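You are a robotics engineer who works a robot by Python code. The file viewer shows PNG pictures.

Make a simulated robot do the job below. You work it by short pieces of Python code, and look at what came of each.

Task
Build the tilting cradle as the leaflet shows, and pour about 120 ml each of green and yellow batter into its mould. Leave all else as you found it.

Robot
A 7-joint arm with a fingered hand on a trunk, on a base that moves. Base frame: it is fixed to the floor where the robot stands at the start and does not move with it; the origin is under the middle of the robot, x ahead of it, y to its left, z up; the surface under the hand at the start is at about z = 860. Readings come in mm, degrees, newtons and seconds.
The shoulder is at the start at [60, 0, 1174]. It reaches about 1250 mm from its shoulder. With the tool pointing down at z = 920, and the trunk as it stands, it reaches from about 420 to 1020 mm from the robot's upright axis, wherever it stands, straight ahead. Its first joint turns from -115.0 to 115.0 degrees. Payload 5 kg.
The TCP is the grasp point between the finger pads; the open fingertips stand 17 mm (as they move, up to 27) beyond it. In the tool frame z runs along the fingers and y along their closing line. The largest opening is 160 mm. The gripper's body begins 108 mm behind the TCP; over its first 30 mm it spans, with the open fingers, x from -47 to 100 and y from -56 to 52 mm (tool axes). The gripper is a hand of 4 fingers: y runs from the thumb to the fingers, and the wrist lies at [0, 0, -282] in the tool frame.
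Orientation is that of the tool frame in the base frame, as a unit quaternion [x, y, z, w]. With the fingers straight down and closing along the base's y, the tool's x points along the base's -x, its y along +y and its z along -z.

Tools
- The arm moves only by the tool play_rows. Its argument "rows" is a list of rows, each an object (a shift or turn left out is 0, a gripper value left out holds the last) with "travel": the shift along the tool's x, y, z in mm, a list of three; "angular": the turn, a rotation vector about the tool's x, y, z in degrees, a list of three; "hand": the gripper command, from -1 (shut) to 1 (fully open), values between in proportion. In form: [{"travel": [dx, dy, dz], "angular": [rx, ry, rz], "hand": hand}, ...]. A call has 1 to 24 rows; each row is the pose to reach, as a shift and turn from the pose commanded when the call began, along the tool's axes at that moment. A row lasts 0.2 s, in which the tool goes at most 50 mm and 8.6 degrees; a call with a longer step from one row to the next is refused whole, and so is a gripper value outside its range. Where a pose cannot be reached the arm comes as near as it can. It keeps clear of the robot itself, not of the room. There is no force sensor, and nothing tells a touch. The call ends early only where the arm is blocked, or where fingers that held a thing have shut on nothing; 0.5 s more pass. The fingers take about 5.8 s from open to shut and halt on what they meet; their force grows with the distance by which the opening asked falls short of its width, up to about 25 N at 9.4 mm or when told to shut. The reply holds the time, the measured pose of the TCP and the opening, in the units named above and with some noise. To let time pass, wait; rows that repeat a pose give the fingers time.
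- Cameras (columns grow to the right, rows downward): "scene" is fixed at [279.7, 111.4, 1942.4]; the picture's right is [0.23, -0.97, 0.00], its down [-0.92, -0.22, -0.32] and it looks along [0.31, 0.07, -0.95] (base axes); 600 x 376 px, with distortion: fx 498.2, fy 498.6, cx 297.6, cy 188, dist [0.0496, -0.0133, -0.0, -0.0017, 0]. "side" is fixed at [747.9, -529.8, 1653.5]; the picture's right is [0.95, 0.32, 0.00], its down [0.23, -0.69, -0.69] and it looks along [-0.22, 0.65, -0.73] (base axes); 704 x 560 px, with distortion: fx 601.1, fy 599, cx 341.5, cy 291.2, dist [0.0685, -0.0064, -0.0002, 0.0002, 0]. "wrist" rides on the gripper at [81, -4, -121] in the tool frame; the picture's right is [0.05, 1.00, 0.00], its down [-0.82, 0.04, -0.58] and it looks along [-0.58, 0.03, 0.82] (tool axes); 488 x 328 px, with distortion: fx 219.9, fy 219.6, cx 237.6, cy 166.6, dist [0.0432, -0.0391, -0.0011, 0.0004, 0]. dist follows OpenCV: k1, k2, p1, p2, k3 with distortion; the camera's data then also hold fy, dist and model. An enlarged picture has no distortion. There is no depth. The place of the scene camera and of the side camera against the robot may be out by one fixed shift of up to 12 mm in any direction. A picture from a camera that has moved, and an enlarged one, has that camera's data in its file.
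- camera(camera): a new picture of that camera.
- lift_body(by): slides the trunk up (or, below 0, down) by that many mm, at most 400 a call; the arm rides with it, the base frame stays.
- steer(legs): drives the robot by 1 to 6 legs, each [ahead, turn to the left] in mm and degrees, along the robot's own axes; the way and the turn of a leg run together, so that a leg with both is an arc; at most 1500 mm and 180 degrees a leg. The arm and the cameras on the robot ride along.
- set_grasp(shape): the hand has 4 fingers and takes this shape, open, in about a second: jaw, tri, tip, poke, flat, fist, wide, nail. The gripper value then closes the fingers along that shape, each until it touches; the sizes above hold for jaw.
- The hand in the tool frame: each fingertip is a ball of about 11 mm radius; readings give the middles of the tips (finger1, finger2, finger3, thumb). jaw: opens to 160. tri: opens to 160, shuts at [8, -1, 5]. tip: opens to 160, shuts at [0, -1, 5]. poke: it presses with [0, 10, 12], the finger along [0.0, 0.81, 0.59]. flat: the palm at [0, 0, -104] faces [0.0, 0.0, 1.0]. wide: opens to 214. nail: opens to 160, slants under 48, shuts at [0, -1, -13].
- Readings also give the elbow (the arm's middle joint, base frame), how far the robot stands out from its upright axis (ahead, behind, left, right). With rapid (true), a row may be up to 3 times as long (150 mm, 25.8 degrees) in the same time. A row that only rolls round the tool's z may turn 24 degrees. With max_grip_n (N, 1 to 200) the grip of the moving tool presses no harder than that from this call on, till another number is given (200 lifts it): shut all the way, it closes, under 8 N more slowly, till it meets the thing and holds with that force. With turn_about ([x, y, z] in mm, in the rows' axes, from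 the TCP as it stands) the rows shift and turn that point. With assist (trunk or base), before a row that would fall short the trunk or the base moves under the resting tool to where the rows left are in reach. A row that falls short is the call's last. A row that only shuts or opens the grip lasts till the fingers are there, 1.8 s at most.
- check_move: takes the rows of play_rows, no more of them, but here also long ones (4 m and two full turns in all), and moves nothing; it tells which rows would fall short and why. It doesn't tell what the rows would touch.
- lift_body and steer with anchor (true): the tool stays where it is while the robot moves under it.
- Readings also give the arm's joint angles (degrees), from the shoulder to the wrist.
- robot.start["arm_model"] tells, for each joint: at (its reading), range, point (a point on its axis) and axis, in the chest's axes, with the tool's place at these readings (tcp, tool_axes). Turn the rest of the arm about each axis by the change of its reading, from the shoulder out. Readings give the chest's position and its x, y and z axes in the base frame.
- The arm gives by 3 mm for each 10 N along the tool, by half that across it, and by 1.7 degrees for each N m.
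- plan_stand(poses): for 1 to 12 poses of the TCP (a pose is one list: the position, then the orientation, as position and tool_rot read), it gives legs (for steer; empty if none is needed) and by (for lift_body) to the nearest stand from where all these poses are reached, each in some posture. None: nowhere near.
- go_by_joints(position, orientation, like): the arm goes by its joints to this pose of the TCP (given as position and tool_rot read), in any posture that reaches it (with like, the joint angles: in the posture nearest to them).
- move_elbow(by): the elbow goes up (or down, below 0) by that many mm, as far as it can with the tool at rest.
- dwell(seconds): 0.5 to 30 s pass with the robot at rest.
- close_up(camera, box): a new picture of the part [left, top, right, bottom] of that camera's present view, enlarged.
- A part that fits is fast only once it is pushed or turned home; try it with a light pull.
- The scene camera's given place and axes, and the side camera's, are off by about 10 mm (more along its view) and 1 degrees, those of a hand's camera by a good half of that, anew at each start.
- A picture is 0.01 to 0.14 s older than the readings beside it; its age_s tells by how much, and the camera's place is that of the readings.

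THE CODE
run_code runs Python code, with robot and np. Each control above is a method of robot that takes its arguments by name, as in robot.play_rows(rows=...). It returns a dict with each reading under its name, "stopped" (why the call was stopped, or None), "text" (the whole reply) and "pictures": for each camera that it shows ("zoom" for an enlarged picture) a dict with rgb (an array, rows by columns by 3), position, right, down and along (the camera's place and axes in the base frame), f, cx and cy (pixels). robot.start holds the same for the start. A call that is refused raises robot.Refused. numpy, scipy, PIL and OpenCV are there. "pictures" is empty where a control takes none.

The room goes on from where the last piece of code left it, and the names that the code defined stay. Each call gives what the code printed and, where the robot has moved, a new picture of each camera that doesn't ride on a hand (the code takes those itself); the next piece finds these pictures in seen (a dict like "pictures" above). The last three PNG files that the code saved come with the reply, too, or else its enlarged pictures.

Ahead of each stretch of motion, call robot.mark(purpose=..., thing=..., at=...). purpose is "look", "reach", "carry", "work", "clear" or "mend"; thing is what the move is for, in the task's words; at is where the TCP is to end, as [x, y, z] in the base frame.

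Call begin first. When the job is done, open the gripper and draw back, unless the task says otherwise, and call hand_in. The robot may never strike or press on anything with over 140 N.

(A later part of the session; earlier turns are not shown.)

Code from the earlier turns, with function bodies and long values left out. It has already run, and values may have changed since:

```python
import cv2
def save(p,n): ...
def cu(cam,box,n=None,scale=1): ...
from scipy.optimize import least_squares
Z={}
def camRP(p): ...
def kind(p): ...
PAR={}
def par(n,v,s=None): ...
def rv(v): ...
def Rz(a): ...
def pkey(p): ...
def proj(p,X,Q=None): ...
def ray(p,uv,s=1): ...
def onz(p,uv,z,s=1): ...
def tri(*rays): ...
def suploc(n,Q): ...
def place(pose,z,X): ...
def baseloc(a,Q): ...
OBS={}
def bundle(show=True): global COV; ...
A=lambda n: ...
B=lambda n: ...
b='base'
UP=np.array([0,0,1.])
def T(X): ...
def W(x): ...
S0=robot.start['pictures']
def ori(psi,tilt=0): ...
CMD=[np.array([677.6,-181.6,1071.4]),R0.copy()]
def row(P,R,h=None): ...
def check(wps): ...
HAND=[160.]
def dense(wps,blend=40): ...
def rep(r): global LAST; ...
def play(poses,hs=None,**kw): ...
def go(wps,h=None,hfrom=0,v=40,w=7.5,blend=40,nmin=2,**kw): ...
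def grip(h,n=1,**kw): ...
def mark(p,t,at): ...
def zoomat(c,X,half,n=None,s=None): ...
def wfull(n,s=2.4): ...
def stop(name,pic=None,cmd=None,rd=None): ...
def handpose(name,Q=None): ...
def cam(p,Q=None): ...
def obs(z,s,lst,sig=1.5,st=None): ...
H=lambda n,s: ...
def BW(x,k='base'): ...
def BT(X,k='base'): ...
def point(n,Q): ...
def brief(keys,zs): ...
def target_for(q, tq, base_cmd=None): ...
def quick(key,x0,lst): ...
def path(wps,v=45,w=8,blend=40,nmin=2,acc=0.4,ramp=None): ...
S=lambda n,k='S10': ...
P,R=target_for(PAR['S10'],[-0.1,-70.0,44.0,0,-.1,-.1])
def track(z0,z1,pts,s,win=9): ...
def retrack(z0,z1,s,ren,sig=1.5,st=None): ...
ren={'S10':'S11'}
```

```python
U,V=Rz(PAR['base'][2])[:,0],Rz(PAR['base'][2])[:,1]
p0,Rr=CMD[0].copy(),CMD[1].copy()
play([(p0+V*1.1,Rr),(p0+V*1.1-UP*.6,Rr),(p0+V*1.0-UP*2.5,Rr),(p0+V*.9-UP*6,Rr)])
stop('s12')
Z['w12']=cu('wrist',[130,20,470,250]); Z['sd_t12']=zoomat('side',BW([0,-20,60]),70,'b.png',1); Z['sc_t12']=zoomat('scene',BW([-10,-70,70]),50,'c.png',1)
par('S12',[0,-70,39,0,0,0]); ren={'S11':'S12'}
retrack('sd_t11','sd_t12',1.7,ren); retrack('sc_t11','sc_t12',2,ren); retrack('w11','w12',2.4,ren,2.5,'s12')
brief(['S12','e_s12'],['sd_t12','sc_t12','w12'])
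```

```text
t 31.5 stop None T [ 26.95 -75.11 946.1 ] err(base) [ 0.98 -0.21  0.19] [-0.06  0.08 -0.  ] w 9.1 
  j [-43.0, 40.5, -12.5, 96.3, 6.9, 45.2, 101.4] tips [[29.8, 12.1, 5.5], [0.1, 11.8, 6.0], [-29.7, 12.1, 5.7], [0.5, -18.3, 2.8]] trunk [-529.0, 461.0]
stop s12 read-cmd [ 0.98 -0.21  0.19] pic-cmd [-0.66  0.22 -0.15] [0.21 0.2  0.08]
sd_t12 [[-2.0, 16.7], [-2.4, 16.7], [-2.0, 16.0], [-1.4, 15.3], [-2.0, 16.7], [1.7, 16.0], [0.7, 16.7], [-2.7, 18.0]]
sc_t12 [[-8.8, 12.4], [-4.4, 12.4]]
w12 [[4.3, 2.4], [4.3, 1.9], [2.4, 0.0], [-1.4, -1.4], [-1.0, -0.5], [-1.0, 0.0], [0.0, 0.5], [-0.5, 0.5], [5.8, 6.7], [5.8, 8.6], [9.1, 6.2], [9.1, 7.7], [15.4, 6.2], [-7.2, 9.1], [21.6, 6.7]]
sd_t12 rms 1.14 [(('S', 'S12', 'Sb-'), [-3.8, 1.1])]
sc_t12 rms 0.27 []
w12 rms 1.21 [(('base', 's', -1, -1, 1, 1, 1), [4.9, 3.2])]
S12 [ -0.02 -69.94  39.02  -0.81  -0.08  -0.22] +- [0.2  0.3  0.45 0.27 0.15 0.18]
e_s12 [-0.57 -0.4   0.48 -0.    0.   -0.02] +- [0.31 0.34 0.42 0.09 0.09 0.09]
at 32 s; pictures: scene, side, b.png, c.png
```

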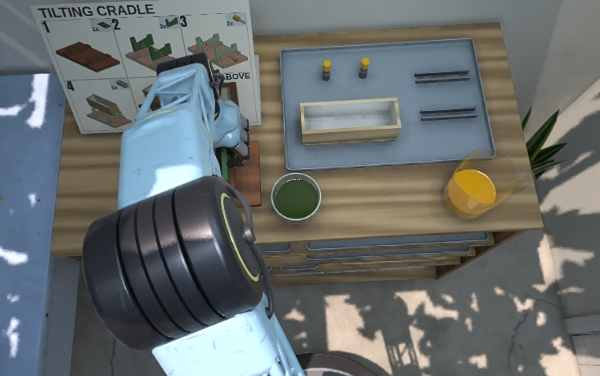

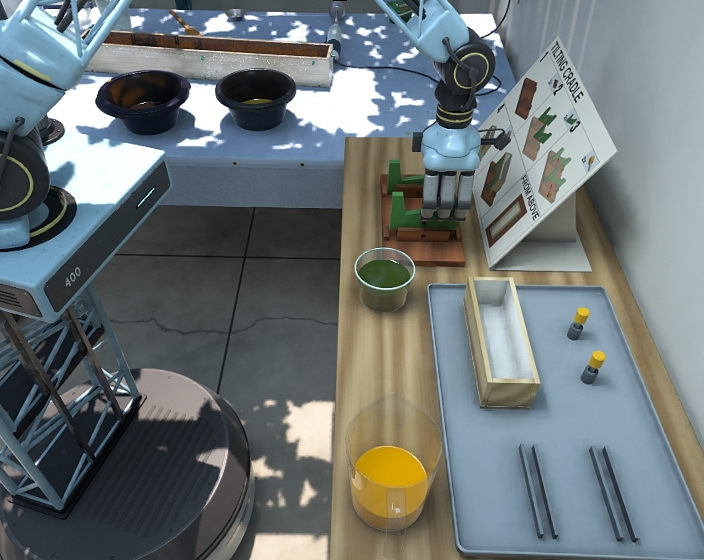

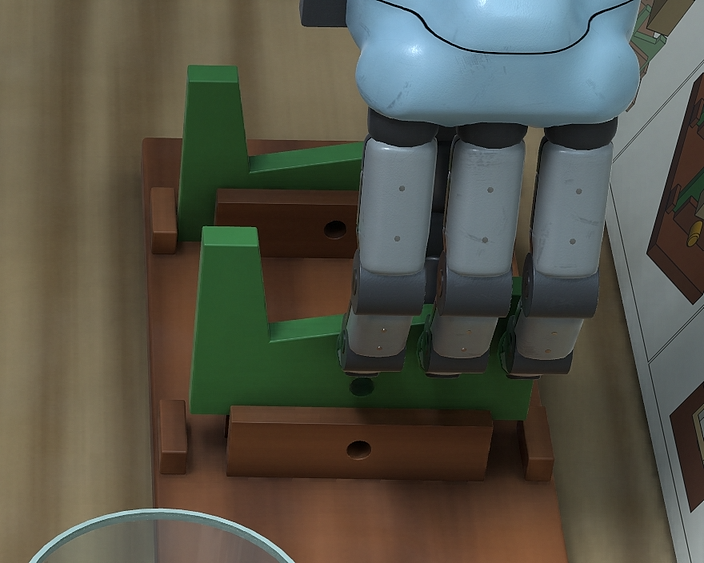

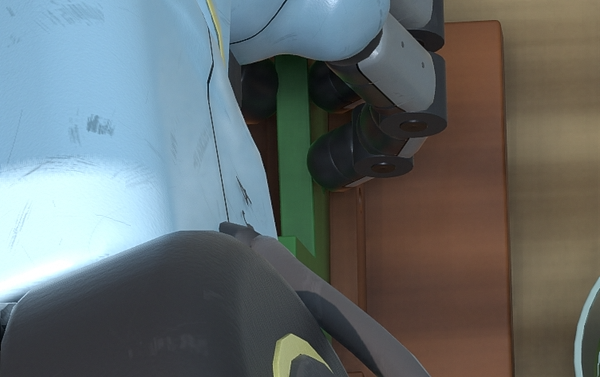

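```python
for z in ['sd_t12','sc_t12','w12','sd_t11','sc_t11','w11']: OBS.pop(z)
for k in ['S12','S11']: PAR.pop(k)
go([(CMD[0]-UP*23.3-V*.5,CMD[1])],v=5,nmin=3)
Z['sd_t13']=zoomat('side',BW([0,-20,60]),70,'b.png'); Z['w13']=cu('wrist',[130,20,470,250],'a.png',1.5)
```

```text
rows 8
t 33.4 stop None T [ 26.   -75.14 924.  ] err(base) [-0.06 -0.03  1.39] [ 0.05  0.1  -0.  ] w 9.1 
  j [-42.8, 42.2, -12.2, 96.5, 7.3, 43.3, 101.2] tips [[29.8, 12.1, 5.5], [0.1, 11.8, 6.0], [-29.7, 12.1, 5.7], [-0.2, -17.9, 4.6]] trunk [-529.0, 461.0]
at 33 s; pictures: scene, side, b.png, a.png
```

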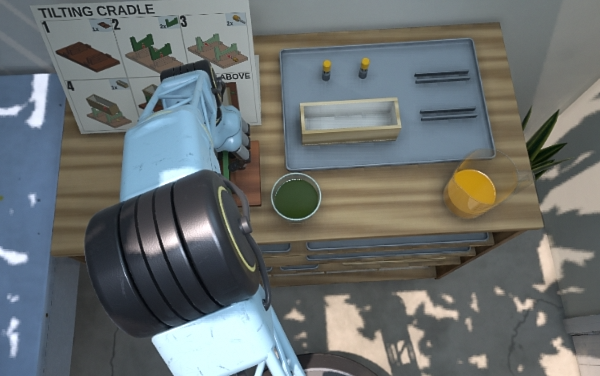

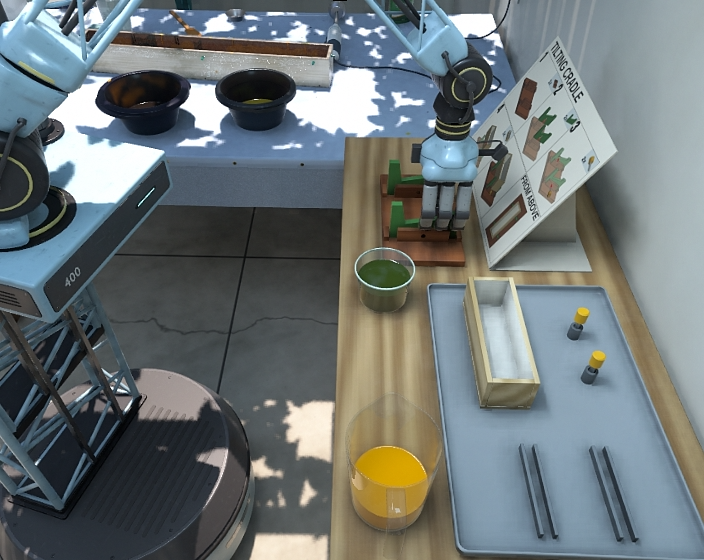

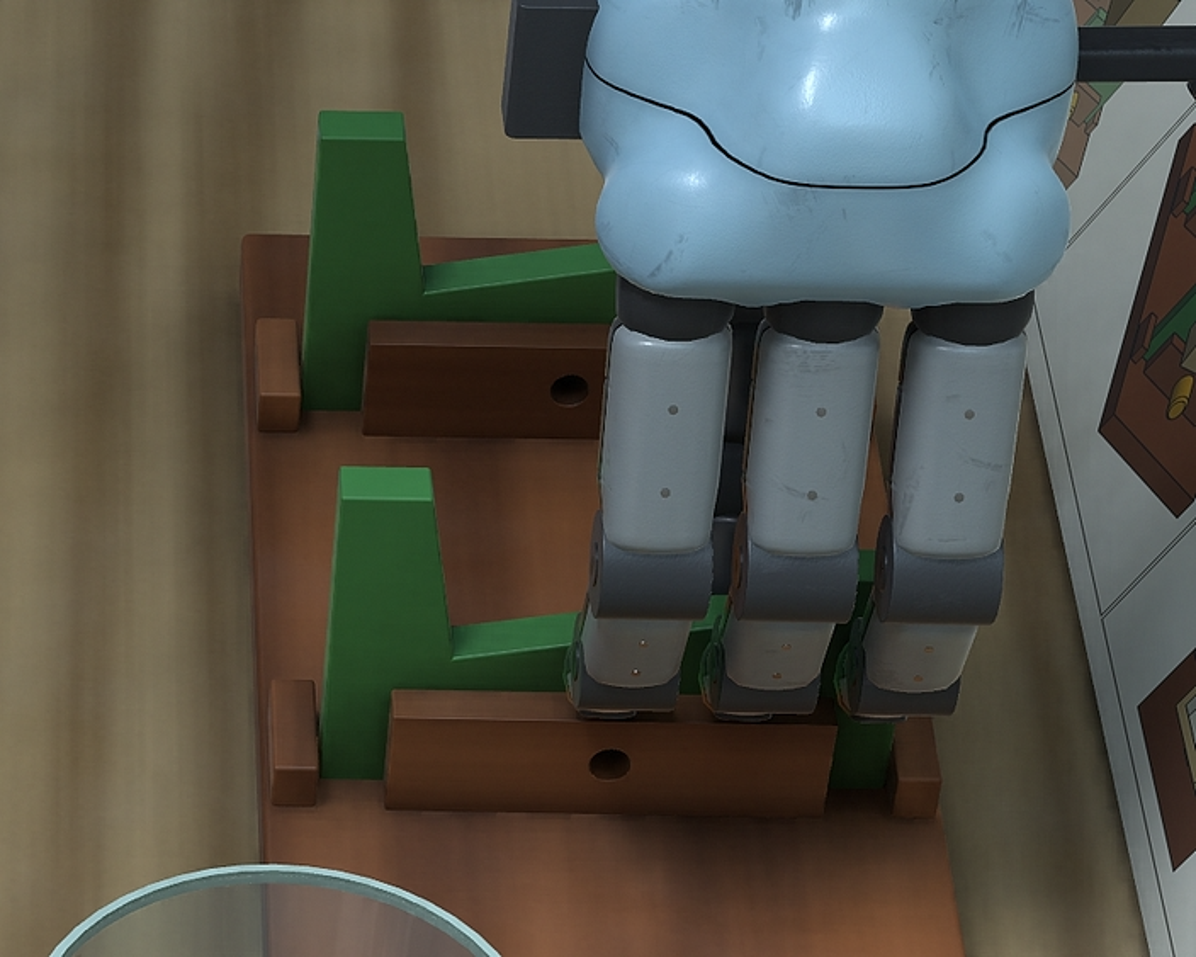

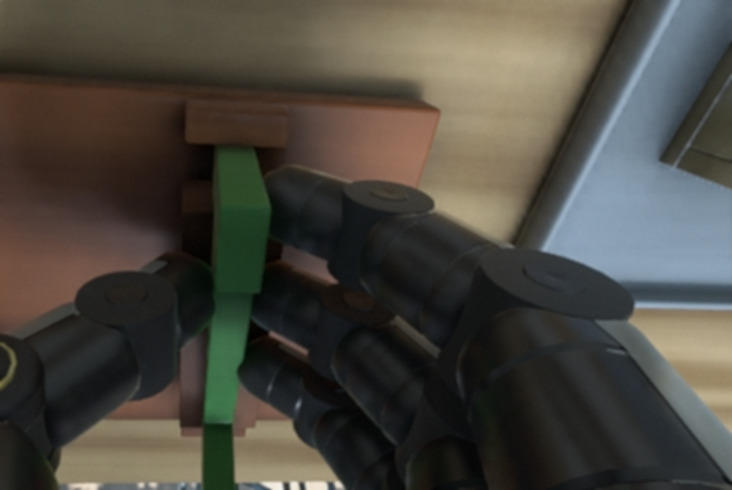

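```python
O=np.array([*PAR['base'][:2],0]); YAW=PAR['base'][2]; RT=Rz(YAW); U=RT[:,0]; V=RT[:,1]
p0=CMD[0].copy()
mark('clear','second green support',p0+[0,0,90])
grip(36)
mark('reach','pin',PAR['f_pR']-[0,0,12])
go([(p0+[0,0,105],CMD[1],35),(W([110,-350,1035]),ori(YAW-80))],blend=55,h=70)
r=robot.set_grasp(shape='tip'); HAND[0]=160; rep(r)
stop('s14')
Z['sd_h14']=zoomat('side',CMD[0]+[0,0,50]+U*15,125,'a.png'); Z['sc_h14']=zoomat('scene',CMD[0]+[0,0,50],120,'b.png'); Z['sc_b14']=zoomat('scene',BW([0,0,50]),75,'c.png')
```

```text
t 35.0 stop None T [ 28.99 -71.22 921.5 ] err(base) [ 0.74  0.67 -1.11] [ 0.05  0.1  -0.  ] w 36.8 
  j [-42.7, 42.4, -12.2, 96.5, 7.4, 43.2, 101.1] tips [[30.4, 28.9, 6.0], [0.8, 29.0, 6.5], [-30.3, 29.3, 6.0], [0.6, -30.9, 3.9]] trunk [-529.0, 461.0]
rows 18
t 39.1 stop None T [ 109.61 -350.02 1035.  ] err(base) [-0.37 -0.13  0.  ] [ 0.04 -0.16  0.15] w 69.0 
  j [-3.6, 39.4, 10.0, 84.3, -7.5, 56.8, -11.4] tips [[30.0, 45.1, 6.8], [0.2, 44.6, 6.5], [-29.8, 44.7, 5.8], [-0.2, -46.6, 4.1]] trunk [-529.0, 461.0]
t 40.0 stop None T [ 109.67 -350.14 1034.9 ] err(base) [-0.27 -0.23 -0.1 ] [ 0.04 -0.16  0.05] w 158.7 
  j [-3.7, 39.4, 10.0, 84.3, -7.6, 56.8, -11.3] tips [[30.3, 119.8, -11.0], [-0.3, 89.0, 5.1], [-29.9, 120.4, -11.8], [-0.1, -89.1, 5.9]] trunk [-529.0, 461.0]
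stop s14 read-cmd [-0.27 -0.23 -0.1 ] pic-cmd [-0.54 -2.42  0.24] [-0.04 -0.02  0.13]
at 40 s; pictures: scene, side, a.png, b.png, c.png
```

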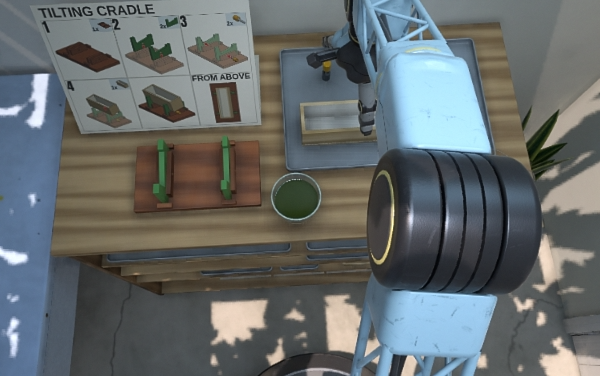

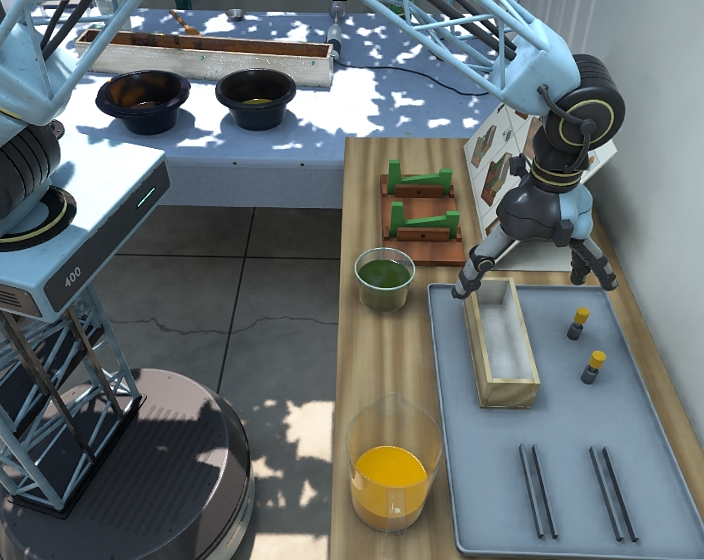

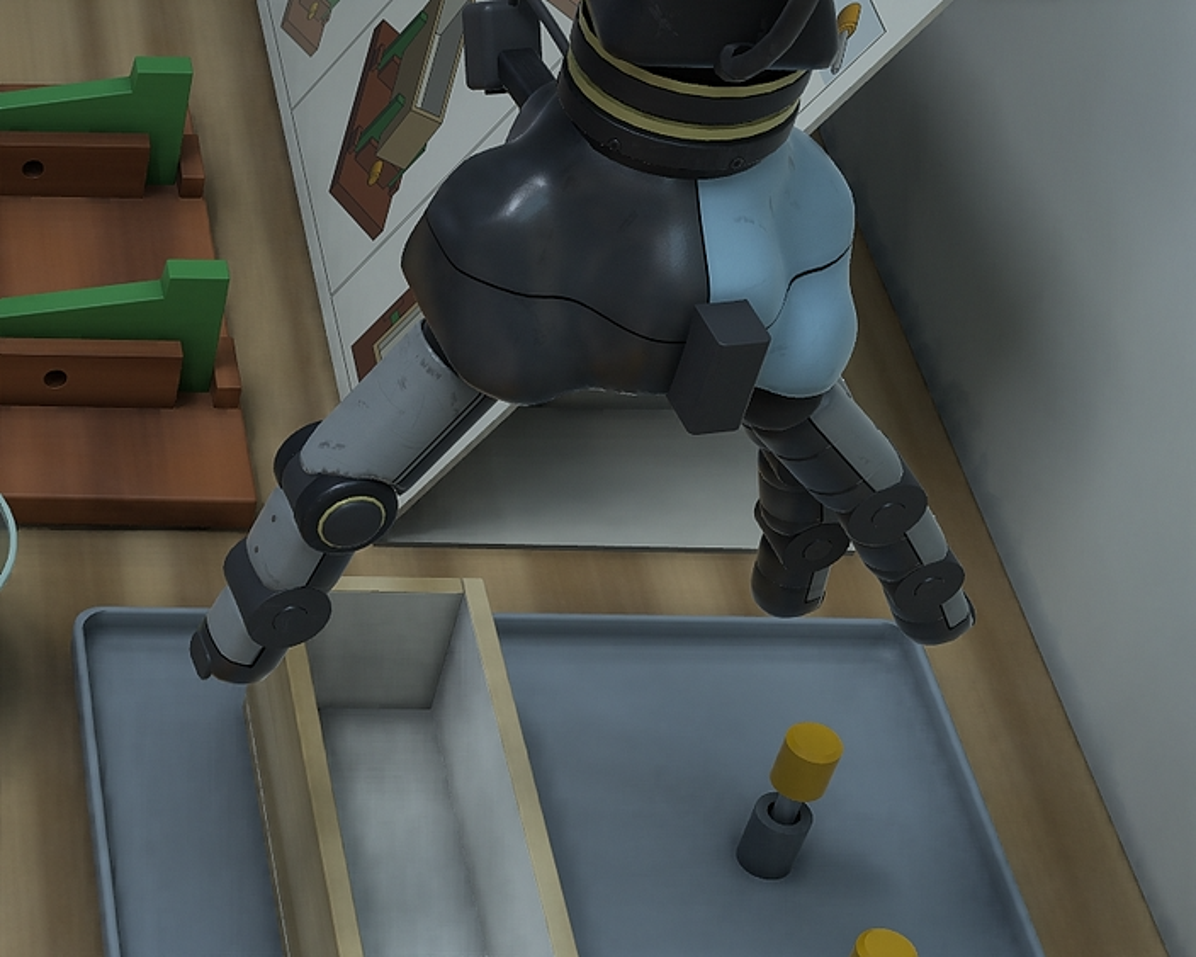

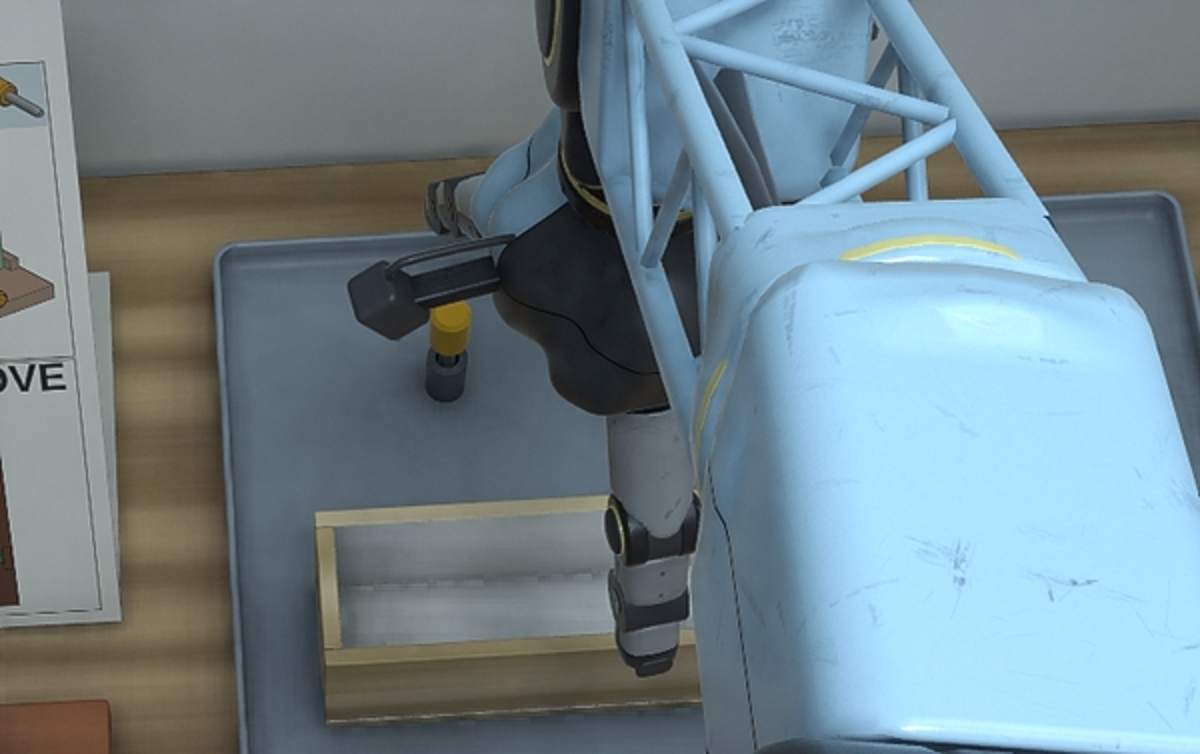

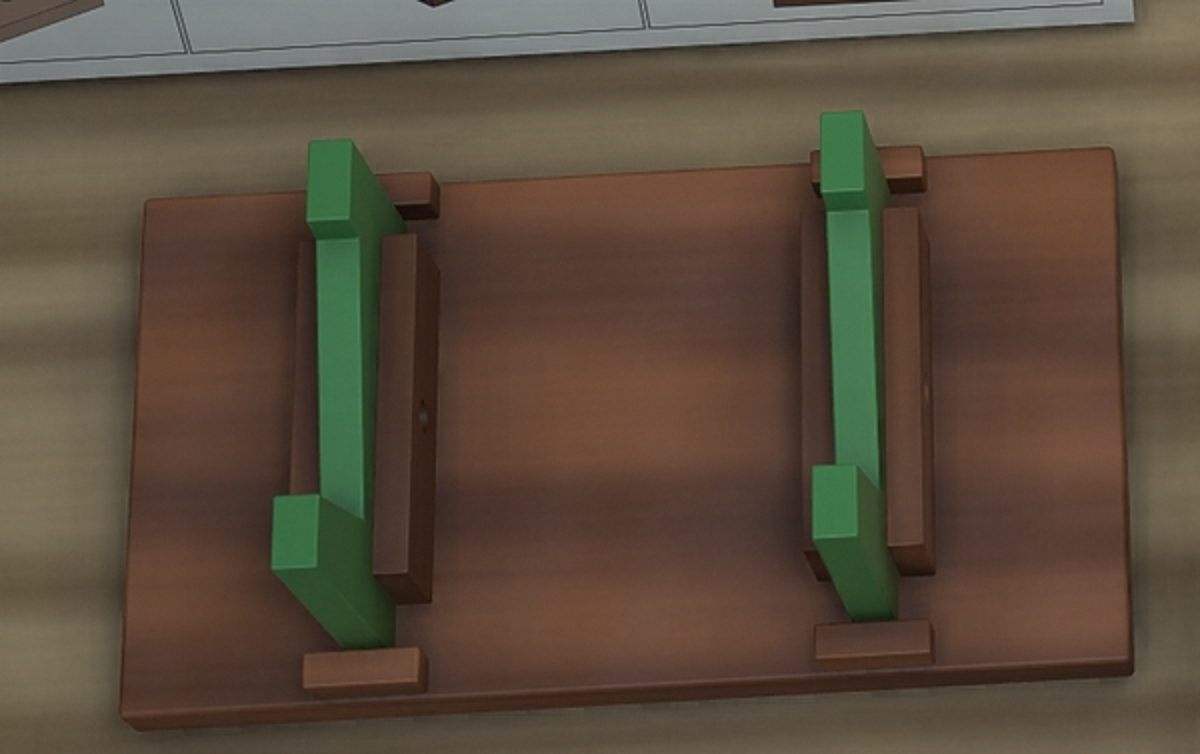

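```python
def onplane(p,uv,s,P0,n):
    P,d=ray(p,uv,s); return P+d*((P0-P)@n)/(d@n)
def intool(z,s,st,uv,x):
    P,R=handpose(st); return R.T@(onplane(Z[z],uv,s,P+R[:,0]*x,R[:,0])-P)
for uv,x in [((888,513),-43),((927,585),-43),((816,547),-13),((352,520),-18),((295,616),-14),((785,400),-30)]: print('open',intool('sd_h14',1.7,'s14',uv,x))
for uv,x in [((1180,612),-43),((998,718),-43),((295,408),-18),((408,500),-14)]: print('30',intool('sd_t2',1.7,'s2',uv,x))
for uv in [(88,250),(160,200),(165,378),(230,330),(999,235),(970,385),(505,60),(838,60),(365,330),(912,260)]: print('body',intool('sd_h4',1.7,'s4',uv,-8))
def circ(lst,x0,fix={}):
    def res(x):
        x=x.copy(); pen=[(x[i]-v)*50 for i,v in fix.items()]
        return [np.linalg.norm(T(onz(Z[z],uv,x[2],s))[:2]-x[:2])-x[3] for z,s,l in lst for uv in l]+pen
    s=least_squares(res,np.array(x0,float)); print(s.x,'rms',np.sqrt((s.fun**2).mean()).round(2)); return s.x
print('cup rim'); cup=circ([('sd_cup',1.7,[(307,415),(887,440),(585,228),(600,633)]),('sc_cup',2,[(300,365),(866,360),(582,95),(585,632)])],[-75,-210,940,48])
print('cup liquid'); circ([('sd_cup',1.7,[(336,490),(850,520),(585,337),(600,706),(430,372),(770,395)]),('sc_cup',2,[(335,400),(836,395),(582,163)])],[-75,-210,920,45],{0:cup[0],1:cup[1]})
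print('cup foot'); circ([('sd_cup',1.7,[(358,740),(430,830),(590,866),(730,832),(793,765)]),('sc_cup',2,[(585,685),(480,660),(700,655)])],[-75,-210,864,40],{0:cup[0],1:cup[1]})
for k,pts in [('pL',{'knobtop':[(469,135),(572,148),(525,177)],'knobbot':[(442,203),(500,245),(535,233),(460,232)],'holdtop':[(415,262),(518,272),(470,302)],'holdin':[(437,260),(496,270),(468,287)],'holdbot':[(382,338),(440,381),(470,373)]}),('pR',{'knobtop':[(593,502),(703,520),(655,551)],'knobbot':[(562,568),(628,617),(660,605),(585,604)],'holdtop':[(532,625),(641,640),(592,674)],'holdbot':[(495,702),(560,751),(592,741)]})]:
    c=T(PAR['f_'+k]); print(k,c)
    for n,l in pts.items(): print(n,end=' '); circ([('sd_pin',1.5,l)],[c[0],c[1],900,10],{0:c[0],1:c[1]})
for k in PAR:
    if k.startswith('f_l'): print(k,T(PAR[k]))
print('M',T(np.r_[PAR['M'][:2],0]),PAR['ztab'],PAR['ztray'])
for u in [(280,50),(286,170),(495,158),(473,38)]: print('tray',T(onz(S0['scene'],u,876)))
```

```text
open [-43.    76.81 -67.57]
open [-43.    99.25 -35.6 ]
open [-13.    81.98 -24.67]
open [-18.   -70.85 -62.23]
open [-14.   -79.45 -20.66]
open [ -30.     41.31 -103.11]
30 [-43.    56.45 -53.28]
30 [-43.    42.35 -17.46]
30 [-18.   -61.54 -57.4 ]
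30 [-14.   -36.9  -21.07]
body [  -8.   1641.43  720.28]
body [  -8.   1232.81  482.09]
body [  -8.   1139.24  508.58]
body [ -8.   884.03 348.78]
body [  -8.   -253.   -285.84]
body [  -8.   -252.3  -262.35]
body [ -8.   272.92 -51.67]
body [  -8.   -116.88 -244.39]
body [ -8.   488.43 133.04]
body [  -8.   -198.83 -253.24]
cup rim
[ -80.03 -218.66  932.99   51.64] rms 0.19
cup liquid
[ -80.03 -218.66  909.87   46.83] rms 0.31
cup foot
[ -80.03 -218.66  862.26   42.94] rms 0.41
pL [ 240.23 -308.19  929.69]
knobtop [ 240.23 -308.19  891.87   35.47] rms 4.35
knobbot [ 240.23 -308.19  907.69    9.38] rms 0.25
holdtop [ 240.23 -308.19  891.28   10.14] rms 0.14
holdin [ 240.23 -308.19  890.99    5.82] rms 0.28
holdbot [ 240.23 -308.19  865.9     9.53] rms 0.11
pR [ 240.74 -398.26  929.84]
knobtop [ 240.74 -398.26  928.17    9.74] rms 0.16
knobbot [ 240.74 -398.26  907.67    9.28] rms 0.17
holdtop [ 240.74 -398.26  891.      9.96] rms 0.15
holdbot [ 240.74 -398.26  866.35    9.83] rms 0.17
f_l_tl [ 273.05  273.18 1126.29]
f_l_bl [123.09 274.52 865.77]
f_l_gtr [ 257.47 -137.71 1100.3 ]
f_l_gtl [ 257.85  264.19 1100.36]
f_l_x1 [191.95 130.23 986.65]
f_l_x2 [191.81  -3.2  986.32]
f_l_br [ 122.77 -146.32  867.59]
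f_l_foot [ 315.13 -146.43  864.37]
M [ 100.46 -349.19    0.  ] [863.24] [866.8]
tray [ 318.02 -200.34  876.  ]
tray [   1.43 -199.63  876.  ]
tray [   2.41 -676.23  876.  ]
tray [ 321.5  -678.49  876.  ]
at 40 s; pictures: none, as the robot has not moved
```

```python
def chain(pts,rs,n=4):
    o=[]
    for i in range(len(pts)-1):
        for t in np.linspace(0,1,n,endpoint=False): o.append([*(np.array(pts[i])*(1-t)+np.array(pts[i+1])*t),rs[i]*(1-t)+rs[i+1]*t])
    return o+[[*pts[-1],rs[-1]]]
def handmodel(shape,w):
    f=(w-30)/130; li=lambda a,b_:np.array(a)*(1-f)+np.array(b_)*f; o=[];nm=[]
    for i,x in enumerate([30,0,-30]):
        if shape=='tip' and x: c=chain([(x,41,-103),(x,77,-67.5),(x,99,-35.6),(x,120,-11.5)],[14,15,14,12])
        else: c=chain([(x,41,-103),(x,*li((56.5,-53),(68,-60))),(x,*li((42,-17.5),(82,-24.7))),(x,w/2+10,6)],[14,15,14,11])
        o+=c; nm+=['f%d'%(i+1)]*(len(c)-1)+['f%dtip'%(i+1)]
    c=chain([(0,-35,-105),(0,*li((-61.5,-57),(-71,-62))),(0,*li((-37,-21),(-79.5,-21))),(0,-w/2-12,4)],[18,20,16,12]); o+=c; nm+=['th']*(len(c)-1)+['thtip']
    for x in(-22,22):
        for y in(-27,25):
            for z in(-132,-145): o.append([x,y,z,30]); nm.append('body')
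    o+=[[-55,0,-150,14],[-55,0,-128,14],[87,-4,-128,20],[62,-4,-130,12],[0,0,-185,36],[0,0,-220,42],[0,0,-282,68]]; nm+=['box','box','cam','cam','wrist','wrist','motor']
    return np.array(o),nm
def sbox(X,c,h):
    q=np.abs(X-c)-h; return np.linalg.norm(np.maximum(q,0),axis=1)+np.minimum(q.max(1),0)
def scyl(X,c,r0,r1,z0,z1):
    r=np.interp(X[:,2],[z0,z1],[r0,r1]); q=np.stack([np.linalg.norm(X[:,:2]-c,axis=1)-r,np.abs(X[:,2]-(z0+z1)/2)-(z1-z0)/2],1)
    return np.linalg.norm(np.maximum(q,0),axis=1)+np.minimum(q.max(1),0)
zt=863.3
def sleaf(X): return sbox((X-[198,64,996.5])@rv([0,-60,0]),[0,0,-2],[150,210.5,2])
def ssup(X):
    X=X.copy(); X[:,1]=np.abs(X[:,1])
    return np.min([sbox(X,[0,70,zt+30],[50,16.5,13.7]),sbox(X,[0,70,zt+37],[65,6,21]),sbox(X,[-53,70,zt+56],[12,6,40]),sbox(X,[53,70,zt+46],[12,6,29.5]),sbox(X,[20,70,zt+40],[20,6,24]),sbox(X,[0,70,zt+22],[76,16,5.6])],0)
SCN={'table':lambda X:sbox(X,[105,-218,zt-400],[268,536,400]),'tray':lambda X:sbox(X,[160,-439,zt+6],[160,240,7]),'mould':lambda X:sbox(X,[100.5,-349.2,901.3],[38,110,34.7]),
 'pL':lambda X:scyl(X,[240.2,-308.2],10,10,866,930),'pR':lambda X:scyl(X,[240.7,-398.3],10,10,866,930),'cup':lambda X:scyl(X,[-80,-218.7],43,53,zt,934.5),'jug':lambda X:scyl(X,[-84,-598],52,62,zt,1007),
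 'board':lambda X:sbox(X,[0,0,zt+8.2],[77.5,140,8.2]),'sup':ssup,'leaf':sleaf,'wall':lambda X:372-X[:,0],'hold':lambda X:sbox(X,[170,-589,873],[64,65,9])}
def clear(P,R,shape,w,skip=(),n=3,ign=()):
    S_,nm=handmodel(shape,w); X=T(P+S_[:,:3]@R.T); out=[]
    for k,f in SCN.items():
        if k in skip: continue
        d=f(X)-S_[:,3]
        for i,a in enumerate(nm):
            if (k,a) in ign: d[i]=1e3
        i=d.argmin(); out.append((round(float(d[i]),1),k,nm[i]))
    return sorted(out)[:n]
PC=np.array([0,-1,5.])
ign=[(k,a) for k in('board','sup','table') for a in('f2tip','thtip')]
for th in [25,35,45,55]:
  for roll in [0,6]:
    R=rv(U*roll*0+V*(-roll))@ori(YAW-90,-th)
    print('right th',th,'roll',roll,[clear(W([0,-86.4-15-d,zt+31.2])-R@PC,R,'tip',19,ign=ign) for d in(0,50)])
for th in [35,45]:
    R=ori(YAW+90,-th); print('left',th,[clear(W([0,86.4+15+d,zt+31.2])-R@PC,R,'tip',19,ign=ign) for d in(0,50)])
for tau in [45,55]:
  for a in range(-30,121,15):
    R=ori(YAW+a,tau); print(tau,a,clear(W([240.7,-398.3,920])-R@PC,R,'tip',40,skip=['pR'],n=2),clear(W([240.2,-308.2,920])-R@PC,R,'tip',40,skip=['pR','pL'],n=2))
```

```text
right th 25 roll 0 [[(4.8, 'leaf', 'f3tip'), (5.0, 'sup', 'th'), (7.3, 'board', 'f2')], [(-11.5, 'cup', 'th'), (11.6, 'board', 'f2'), (12.5, 'tray', 'f3tip')]]
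right th 25 roll 6 [[(5.0, 'sup', 'th'), (5.9, 'board', 'th'), (11.9, 'leaf', 'f3tip')], [(-17.0, 'cup', 'th'), (10.8, 'board', 'th'), (20.7, 'mould', 'f3')]]
right th 35 roll 0 [[(1.8, 'leaf', 'f3tip'), (5.9, 'sup', 'f2'), (6.9, 'board', 'f2')], [(-16.3, 'cup', 'th'), (3.6, 'mould', 'f3'), (7.9, 'tray', 'f3tip')]]
right th 35 roll 6 [[(5.3, 'board', 'th'), (5.9, 'sup', 'f2'), (8.4, 'leaf', 'f3tip')], [(-21.6, 'cup', 'th'), (7.5, 'mould', 'f3'), (11.0, 'board', 'th')]]
right th 45 roll 0 [[(-1.1, 'leaf', 'f3tip'), (1.7, 'cup', 'th'), (6.4, 'board', 'f2')], [(-21.7, 'cup', 'th'), (-10.6, 'mould', 'f3'), (4.1, 'tray', 'f3')]]
right th 45 roll 6 [[(-2.6, 'cup', 'th'), (4.4, 'board', 'th'), (5.0, 'leaf', 'f3tip')], [(-27.5, 'cup', 'th'), (-5.5, 'mould', 'f3'), (11.0, 'board', 'th')]]
right th 55 roll 0 [[(-9.4, 'cup', 'body'), (-3.9, 'leaf', 'f3tip'), (4.1, 'table', 'f3tip')], [(-28.8, 'cup', 'th'), (-12.0, 'mould', 'f3'), (-0.8, 'tray', 'f3')]]
right th 55 roll 6 [[(-14.5, 'cup', 'th'), (1.7, 'leaf', 'f3tip'), (3.5, 'board', 'th')], [(-34.5, 'cup', 'th'), (-10.8, 'mould', 'f3'), (9.7, 'tray', 'f3')]]
left 35 [[(5.9, 'sup', 'f2'), (6.9, 'board', 'f2'), (15.5, 'table', 'f3tip')], [(11.7, 'board', 'f2'), (15.5, 'table', 'f3tip'), (55.9, 'sup', 'f2')]]
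left 45 [[(6.4, 'board', 'f2'), (6.5, 'sup', 'f2'), (9.7, 'table', 'f3tip')], [(9.7, 'table', 'f3tip'), (11.6, 'board', 'f2'), (56.5, 'sup', 'f2')]]
45 -30 [(-4.2, 'pL', 'f1'), (-3.5, 'mould', 'cam')] [(-2.4, 'mould', 'cam'), (24.2, 'tray', 'f1tip')]
45 -15 [(-3.5, 'mould', 'cam'), (5.0, 'pL', 'f1')] [(-3.5, 'mould', 'cam'), (25.8, 'tray', 'f1tip')]
45 0 [(-3.5, 'mould', 'cam'), (19.2, 'pL', 'f3')] [(-3.5, 'mould', 'cam'), (24.1, 'tray', 'f1tip')]
45 15 [(-3.5, 'mould', 'cam'), (22.2, 'tray', 'f1tip')] [(-3.5, 'mould', 'cam'), (22.2, 'tray', 'f1tip')]
45 30 [(-9.0, 'mould', 'f1'), (22.2, 'tray', 'f1tip')] [(-9.5, 'mould', 'f1'), (22.2, 'tray', 'f1tip')]
45 45 [(-18.6, 'mould', 'f1tip'), (22.2, 'tray', 'f1tip')] [(-18.9, 'mould', 'f1'), (22.2, 'tray', 'f1tip')]
45 60 [(-31.0, 'mould', 'f1tip'), (22.2, 'tray', 'f1tip')] [(-31.5, 'mould', 'f1tip'), (22.2, 'tray', 'f1tip')]
45 75 [(-35.2, 'mould', 'f1tip'), (22.2, 'tray', 'f1tip')] [(-35.7, 'mould', 'f1tip'), (22.2, 'tray', 'f1tip')]
45 90 [(-30.8, 'mould', 'f1tip'), (22.2, 'tray', 'f1tip')] [(-31.3, 'mould', 'f1tip'), (22.2, 'tray', 'f1tip')]
45 105 [(-9.8, 'mould', 'f1tip'), (11.7, 'wall', 'motor')] [(-18.7, 'mould', 'f1tip'), (12.2, 'wall', 'motor')]
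45 120 [(-37.3, 'wall', 'motor'), (4.9, 'mould', 'f3tip')] [(-36.8, 'wall', 'motor'), (1.4, 'mould', 'f1tip')]
55 -30 [(-31.0, 'mould', 'cam'), (-3.9, 'pL', 'f1')] [(-12.2, 'mould', 'cam'), (18.6, 'tray', 'f1tip')]
55 -15 [(-31.0, 'mould', 'cam'), (4.9, 'pL', 'f1')] [(-31.0, 'mould', 'cam'), (20.6, 'tray', 'f1tip')]
55 0 [(-31.0, 'mould', 'cam'), (16.6, 'tray', 'f1tip')] [(-31.0, 'mould', 'cam'), (18.9, 'tray', 'f1tip')]
55 15 [(-31.0, 'mould', 'cam'), (16.6, 'tray', 'f1tip')] [(-31.0, 'mould', 'cam'), (16.6, 'tray', 'f1tip')]
55 30 [(-15.0, 'mould', 'f1'), (16.6, 'tray', 'f1tip')] [(-31.0, 'mould', 'cam'), (16.6, 'tray', 'f1tip')]
55 45 [(-20.2, 'mould', 'f1'), (16.6, 'tray', 'f1tip')] [(-28.5, 'mould', 'cam'), (16.6, 'tray', 'f1tip')]
55 60 [(-30.0, 'mould', 'f1tip'), (16.6, 'tray', 'f1tip')] [(-30.5, 'mould', 'f1tip'), (16.6, 'tray', 'f1tip')]
55 75 [(-34.6, 'mould', 'f1tip'), (16.6, 'tray', 'f1tip')] [(-35.1, 'mould', 'f1tip'), (16.6, 'tray', 'f1tip')]
55 90 [(-30.8, 'mould', 'f1tip'), (16.6, 'tray', 'f1tip')] [(-31.3, 'mould', 'f1tip'), (16.6, 'tray', 'f1tip')]
55 105 [(-11.9, 'mould', 'f1tip'), (3.4, 'wall', 'motor')] [(-19.2, 'mould', 'f1tip'), (3.9, 'wall', 'motor')]
55 120 [(-53.4, 'wall', 'motor'), (6.0, 'mould', 'f3tip')] [(-52.9, 'wall', 'motor'), (0.3, 'mould', 'f1tip')]
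at 40 s; pictures: none, as the robot has not moved
```

```python
from functools import lru_cache
def ringx(c,r,hw,e=2): return [[c[0]+s*(hw-e),c[1]+(r-e)*np.cos(a),c[2]+(r-e)*np.sin(a),e] for s in(-1,0,1) for a in np.arange(12)*np.pi/6]
@lru_cache(None)
def handmodel(shape,w):
    f=(w-30)/130; li=lambda a,b_:np.array(a)*(1-f)+np.array(b_)*f; o=[];nm=[]
    for i,x in enumerate([30,0,-30]):
        if (shape=='tip' and x) or (shape=='tri' and x<0): J=[(x,41,-103),(x,77,-67.5),(x,99,-35.6),(x,120,-11.5)]
        else: J=[(x,41,-103),(x,*li((56.5,-53),(68,-60))),(x,*li((42,-17.5),(82,-24.7))),(x,w/2+10,6)]
        c=ringx(J[1],12,12.5)+ringx(J[2],11.5,12)+chain(J,[13,12,11.5,11])
        o+=c; nm+=['f%d'%(i+1)]*(len(c)-1)+['f%dtip'%(i+1)]
    J=[(0,-35,-105),(0,*li((-61.5,-57),(-71,-62))),(0,*li((-37,-21),(-79.5,-21))),(0,-w/2-12,4)]
    c=ringx(J[1],15.5,15.5,3)+ringx(J[1],10,18.5)+ringx(J[2],14,13.5)+chain(J,[17,15,13.5,12]); o+=c; nm+=['th']*(len(c)-1)+['thtip']
    for x in(-22,22):
        for y in(-27,25):
            for z in(-132,-145): o.append([x,y,z,30]); nm.append('body')
    o+=[[-55,0,-150,14],[-55,0,-128,14],[87,-4,-128,19],[62,-4,-130,12],[0,0,-185,36],[0,0,-220,42],[0,0,-282,68]]; nm+=['box','box','cam','cam','wrist','wrist','motor']
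    return np.array(o),nm
P_,R_=handpose('s4')
for uv in [(88,250),(160,200),(165,378),(230,330),(999,235),(970,385),(505,60),(838,60),(365,330),(912,260)]: print('body',R_.T@(onplane(Z['sd_h4'],uv,1.7,P_-R_[:,1]*8,R_[:,1])-P_))
for th in [25,30,35,40,45]:
  best=[]
  for d in (0,20,43):
    c=[(clear(W([0,-86.4-14-d,zt+31.2])-R@PC,R,'tip',19,ign=ign,n=2),roll) for roll in range(-8,9,2) for R in [rv(V*(-roll))@ori(YAW-90,-th)]]
    best.append(max(c,key=lambda x:x[0][0][0]))
  print(th,best)
for tau in [45,50,55,60,65,-45,-55,-65]:
  for nm_,c,sk in [('pR alone',[240.7,-398.3,920],['pR','pL']),('pR first',[240.7,-398.3,920],['pR']),('pL first',[240.2,-308.2,920],['pL']),('pL alone',[240.2,-308.2,920],['pL','pR'])]:
    l=[(clear(W(c)-R@PC,R,'tip',36,skip=sk,n=1)[0],a) for a in range(-180,180,5) for R in [ori(YAW+a,tau)]]
    print(tau,nm_,[(a,x[0]) for x,a in l if x[0]>3])
```

```text
body [ 103.29   -8.   -151.77]
body [  90.72   -8.   -161.87]
body [  87.17   -8.   -126.17]
body [  75.77   -8.   -136.18]
body [ -63.88   -8.   -157.71]
body [ -63.67   -8.   -127.5 ]
body [  30.58   -8.   -189.9 ]
body [ -29.21   -8.   -190.92]
body [  50.62   -8.   -136.64]
body [ -48.75   -8.   -152.48]
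25 [([(4.6, 'sup', 'th'), (5.8, 'leaf', 'f3tip')], 0), ([(7.1, 'cup', 'th'), (7.7, 'leaf', 'f3tip')], 0), ([(3.1, 'cup', 'th'), (5.3, 'board', 'f2')], -8)]
30 [([(5.1, 'sup', 'f2'), (6.5, 'leaf', 'f3tip')], 2), ([(3.7, 'cup', 'th'), (4.6, 'leaf', 'f3tip')], -2), ([(-0.5, 'cup', 'th'), (2.7, 'table', 'f3tip')], -8)]
35 [([(5.5, 'sup', 'f2'), (6.7, 'board', 'th')], 4), ([(0.6, 'leaf', 'f3tip'), (2.5, 'cup', 'th')], -6), ([(-4.0, 'cup', 'th'), (-0.3, 'table', 'f3tip')], -8)]
40 [([(5.5, 'board', 'th'), (5.8, 'sup', 'f2')], 6), ([(-1.7, 'cup', 'th'), (-0.6, 'leaf', 'f3tip')], -6), ([(-7.3, 'cup', 'th'), (-3.2, 'table', 'f3tip')], -8)]
45 [([(3.5, 'cup', 'th'), (3.8, 'leaf', 'f3tip')], 4), ([(-5.5, 'cup', 'th'), (-1.9, 'leaf', 'f3tip')], -6), ([(-10.4, 'cup', 'th'), (-6.1, 'table', 'f3tip')], -8)]
45 pR alone [(-70, 3.3), (-65, 6.6), (-60, 8.4)]
45 pR first [(-70, 3.3), (-65, 6.6), (-60, 8.4)]
45 pL first [(-60, 11.2), (-55, 16.2), (-50, 18.5), (-45, 19.2), (-40, 14.1), (-35, 5.3)]
45 pL alone [(-60, 11.2), (-55, 16.2), (-50, 18.5), (-45, 19.2), (-40, 14.1), (-35, 5.3)]
50 pR alone [(-70, 4.3), (-65, 7.8)]
50 pR first [(-70, 4.3), (-65, 7.8)]
50 pL first [(-60, 7.0), (-55, 12.4), (-50, 14.1), (-45, 14.3), (-40, 11.3)]
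50 pL alone [(-60, 7.0), (-55, 12.4), (-50, 14.1), (-45, 14.3), (-40, 11.3)]
55 pR alone [(-70, 5.3), (-65, 9.1)]
55 pR first [(-70, 5.3), (-65, 9.1)]
55 pL first [(-55, 6.7), (-50, 9.4), (-45, 9.8), (-40, 10.6)]
55 pL alone [(-55, 6.7), (-50, 9.4), (-45, 9.8), (-40, 10.6)]
60 pR alone [(-70, 3.6), (-65, 8.1)]
60 pR first [(-70, 3.6), (-65, 5.1)]
60 pL first [(-50, 5.0), (-45, 3.7), (-40, 3.4)]
60 pL alone [(-50, 5.0), (-45, 3.7), (-40, 3.4)]
65 pR alone []
65 pR first []
65 pL first []
65 pL alone []
-45 pR alone [(-180, 17.8), (-175, 17.5), (-170, 17.5), (-165, 18.1), (-160, 22.3), (-155, 23.2), (-150, 23.2), (-145, 21.6), (-140, 20.3), (-135, 19.6), (-130, 18.8), (-125, 15.7), (-120, 10.7), (-115, 6.6), (-110, 3.3), (165, 5.4), (170, 10.5), (175, 14.6)]
-45 pR first [(-180, 17.8), (-175, 17.5), (-170, 17.5), (-165, 18.1), (-160, 22.3), (-155, 23.2), (-150, 23.2), (-145, 21.6), (-140, 20.3), (-135, 19.6), (-130, 18.8), (-125, 15.7), (-120, 10.7), (-115, 6.6), (-110, 3.3), (165, 5.4), (170, 10.5), (175, 14.6)]
-45 pL first [(-180, 18.1), (-175, 18.2), (-170, 10.8), (-165, 4.3), (-135, 5.5), (-130, 6.6), (-125, 9.8), (-120, 11.2), (-115, 7.1), (-110, 3.8), (165, 4.3), (170, 8.2), (175, 13.0)]
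-45 pL alone [(-180, 18.1), (-175, 22.2), (-170, 23.2), (-165, 23.2), (-160, 23.2), (-155, 23.2), (-150, 23.1), (-145, 21.3), (-140, 20.0), (-135, 19.2), (-130, 18.5), (-125, 16.2), (-120, 11.2), (-115, 7.1), (-110, 3.8), (165, 4.3), (170, 8.2), (175, 13.0)]
-55 pR alone [(-150, 4.3), (-145, 11.5), (-140, 10.9), (-135, 10.2), (-130, 9.8), (-125, 9.8), (-120, 10.4), (-115, 9.1), (-110, 5.3)]
-55 pR first [(-150, 4.3), (-145, 11.5), (-140, 10.9), (-135, 10.2), (-130, 9.8), (-125, 9.8), (-120, 10.4), (-115, 9.1), (-110, 5.3)]
-55 pL first [(-125, 3.3), (-120, 6.5), (-115, 9.4), (-110, 5.8)]
-55 pL alone [(-130, 5.5), (-125, 9.5), (-120, 10.1), (-115, 9.6), (-110, 5.8)]
-65 pR alone [(-120, 3.6), (-115, 5.8), (-110, 7.4), (-105, 4.0)]
-65 pR first [(-120, 3.6), (-115, 5.8), (-110, 7.4), (-105, 4.0)]
-65 pL first [(-110, 4.6), (-105, 4.5)]
-65 pL alone [(-110, 7.9), (-105, 4.5)]
at 40 s; pictures: none, as the robot has not moved
```

```python
_hm=handmodel
@lru_cache(None)
def handmodel(shape,w):
    o,nm=_hm(shape,w); o=o.copy(); i=nm.index('cam'); o[i]=[85,-7,-127,16]
    return np.vstack([o,[93,-7,-143,17]]),nm+['cam']
def pathclear(ps,shape,w0,w1,skip=(),ign=()):
    o=[]
    for i,(P,R) in enumerate(ps):
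        w=w0+np.sign(w1-w0)*min(abs(w1-w0),5.5*i); o.append(clear(P,R,shape,round(w),skip,1,ign)[0])
    print(len(ps),'rows; min',min(o),[int(x[0]) for x in o])
RpL=ori(YAW-45,50); gL=np.r_[PAR['f_pL'][:2],919.8]-RpL@PC
pre=gL+UP*38-RpL[:,2]*14
wp=[(pre+UP*45-RpL[:,2]*30,ori(YAW-52,38)),(pre,RpL)]
pathclear(path(wp,nmin=20),'tip',160,42)
RiL=ori(YAW+90,-40); iL=W([0,86.4+14+50,zt+31.2])-RiL@PC
r=check(wp+[(gL,RpL),(gL+UP*110,RpL),(W([20,-120,1060]),ori(YAW+10,10)),(iL+UP*120,RiL),(iL,RiL),(iL-V*52,RiL)])
RpR=ori(YAW-65,60); gR=np.r_[PAR['f_pR'][:2],919.8]-RpR@PC; RiR=ori(YAW-90,-30); iR=W([0,-86.4-14-43,zt+31.2])-RiR@PC
r=check([(gR+UP*80,RpR),(gR,RpR),(gR+UP*110,RpR),(iR+UP*100,RiR),(iR,RiR),(iR+V*45,RiR)])
print(clear(gR,RpR,'tip',36,['pL','pR']),clear(gL,RpL,'tip',40,['pL']))
```

```text
20 rows; min (23.9, 'leaf', 'f1') [91, 89, 86, 83, 80, 80, 79, 79, 69, 60, 51, 41, 32, 26, 23, 26, 31, 35, 36, 36]
every row is in reach
fingertips at the last pose, as now bent (base frame): [[458.0, 485.0, 926.0], [484.0, 506.0, 894.0], [445.0, 529.0, 887.0], [655.0, 557.0, 894.0]]
every row is in reach
fingertips at the last pose, as now bent (base frame): [[739.0, 396.0, 923.0], [715.0, 371.0, 894.0], [753.0, 346.0, 893.0], [543.0, 319.0, 894.0]]
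[(6.0, 'mould', 'cam'), (10.3, 'wall', 'f3tip'), (19.7, 'tray', 'f1')] [(14.1, 'mould', 'th'), (20.1, 'tray', 'f1tip'), (29.1, 'leaf', 'body')]
at 40 s; pictures: scene, side
```

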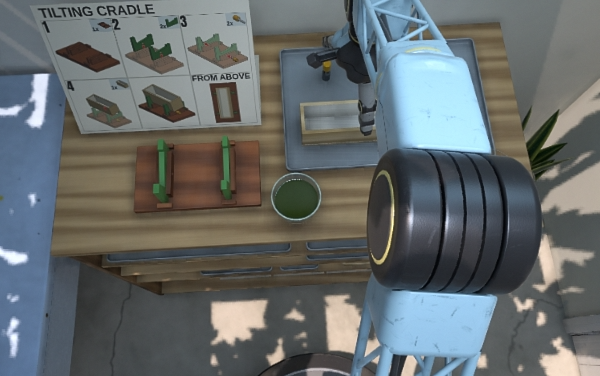

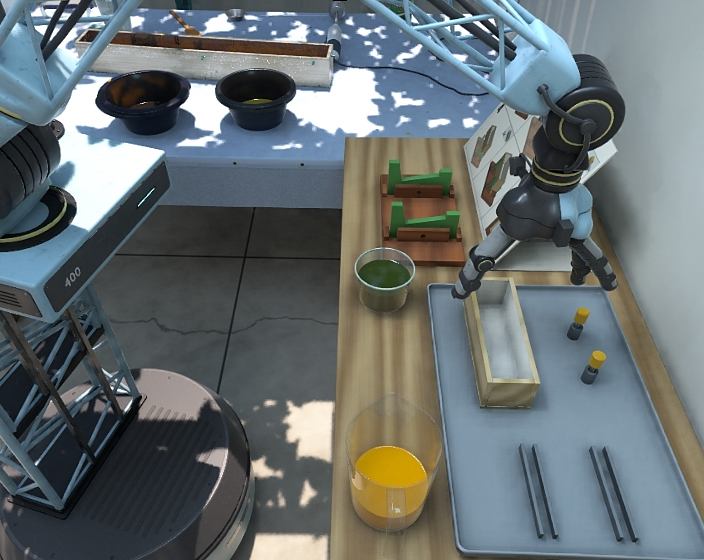

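```python
wp=[(pre+UP*45-RpL[:,2]*30-V*15,ori(YAW-48,38)),(pre,RpL),(gL+UP*22,RpL)]
ps=path(wp,nmin=21); pathclear(ps,'tip',160,42,['pL'])
mark('reach','pin',gL)
play(ps,[42]*len(ps))
stop('s15')
Z['w15']=cu('wrist',[150,70,340,200],'a.png',2.4); Z['sd_15']=zoomat('side',gL+UP*10,58,'b.png'); Z['sc_15']=zoomat('scene',gL,50,'c.png',1)
```

```text
21 rows; min (28.9, 'mould', 'cam') [91, 89, 86, 83, 80, 79, 79, 79, 77, 68, 60, 53, 47, 39, 33, 32, 37, 36, 33, 30, 28]
t 44.7 stop None T [ 237.17 -304.48  945.3 ] err(base) [-1.1  -0.02  0.29] [-0.02  0.1   0.1 ] w 41.4 
  j [-42.7, 53.8, -25.6, 90.4, -64.8, 23.8, 27.7] tips [[30.0, 124.6, -15.4], [0.7, 30.7, 5.9], [-30.0, 124.7, -14.6], [0.5, -34.2, 4.6]] trunk [-529.0, 461.0]
stop s15 read-cmd [-1.1  -0.02  0.29] pic-cmd [-0.03  0.34  1.17] [-0.13 -0.   -0.13]
at 45 s; pictures: scene, side, a.png, b.png, c.png
```

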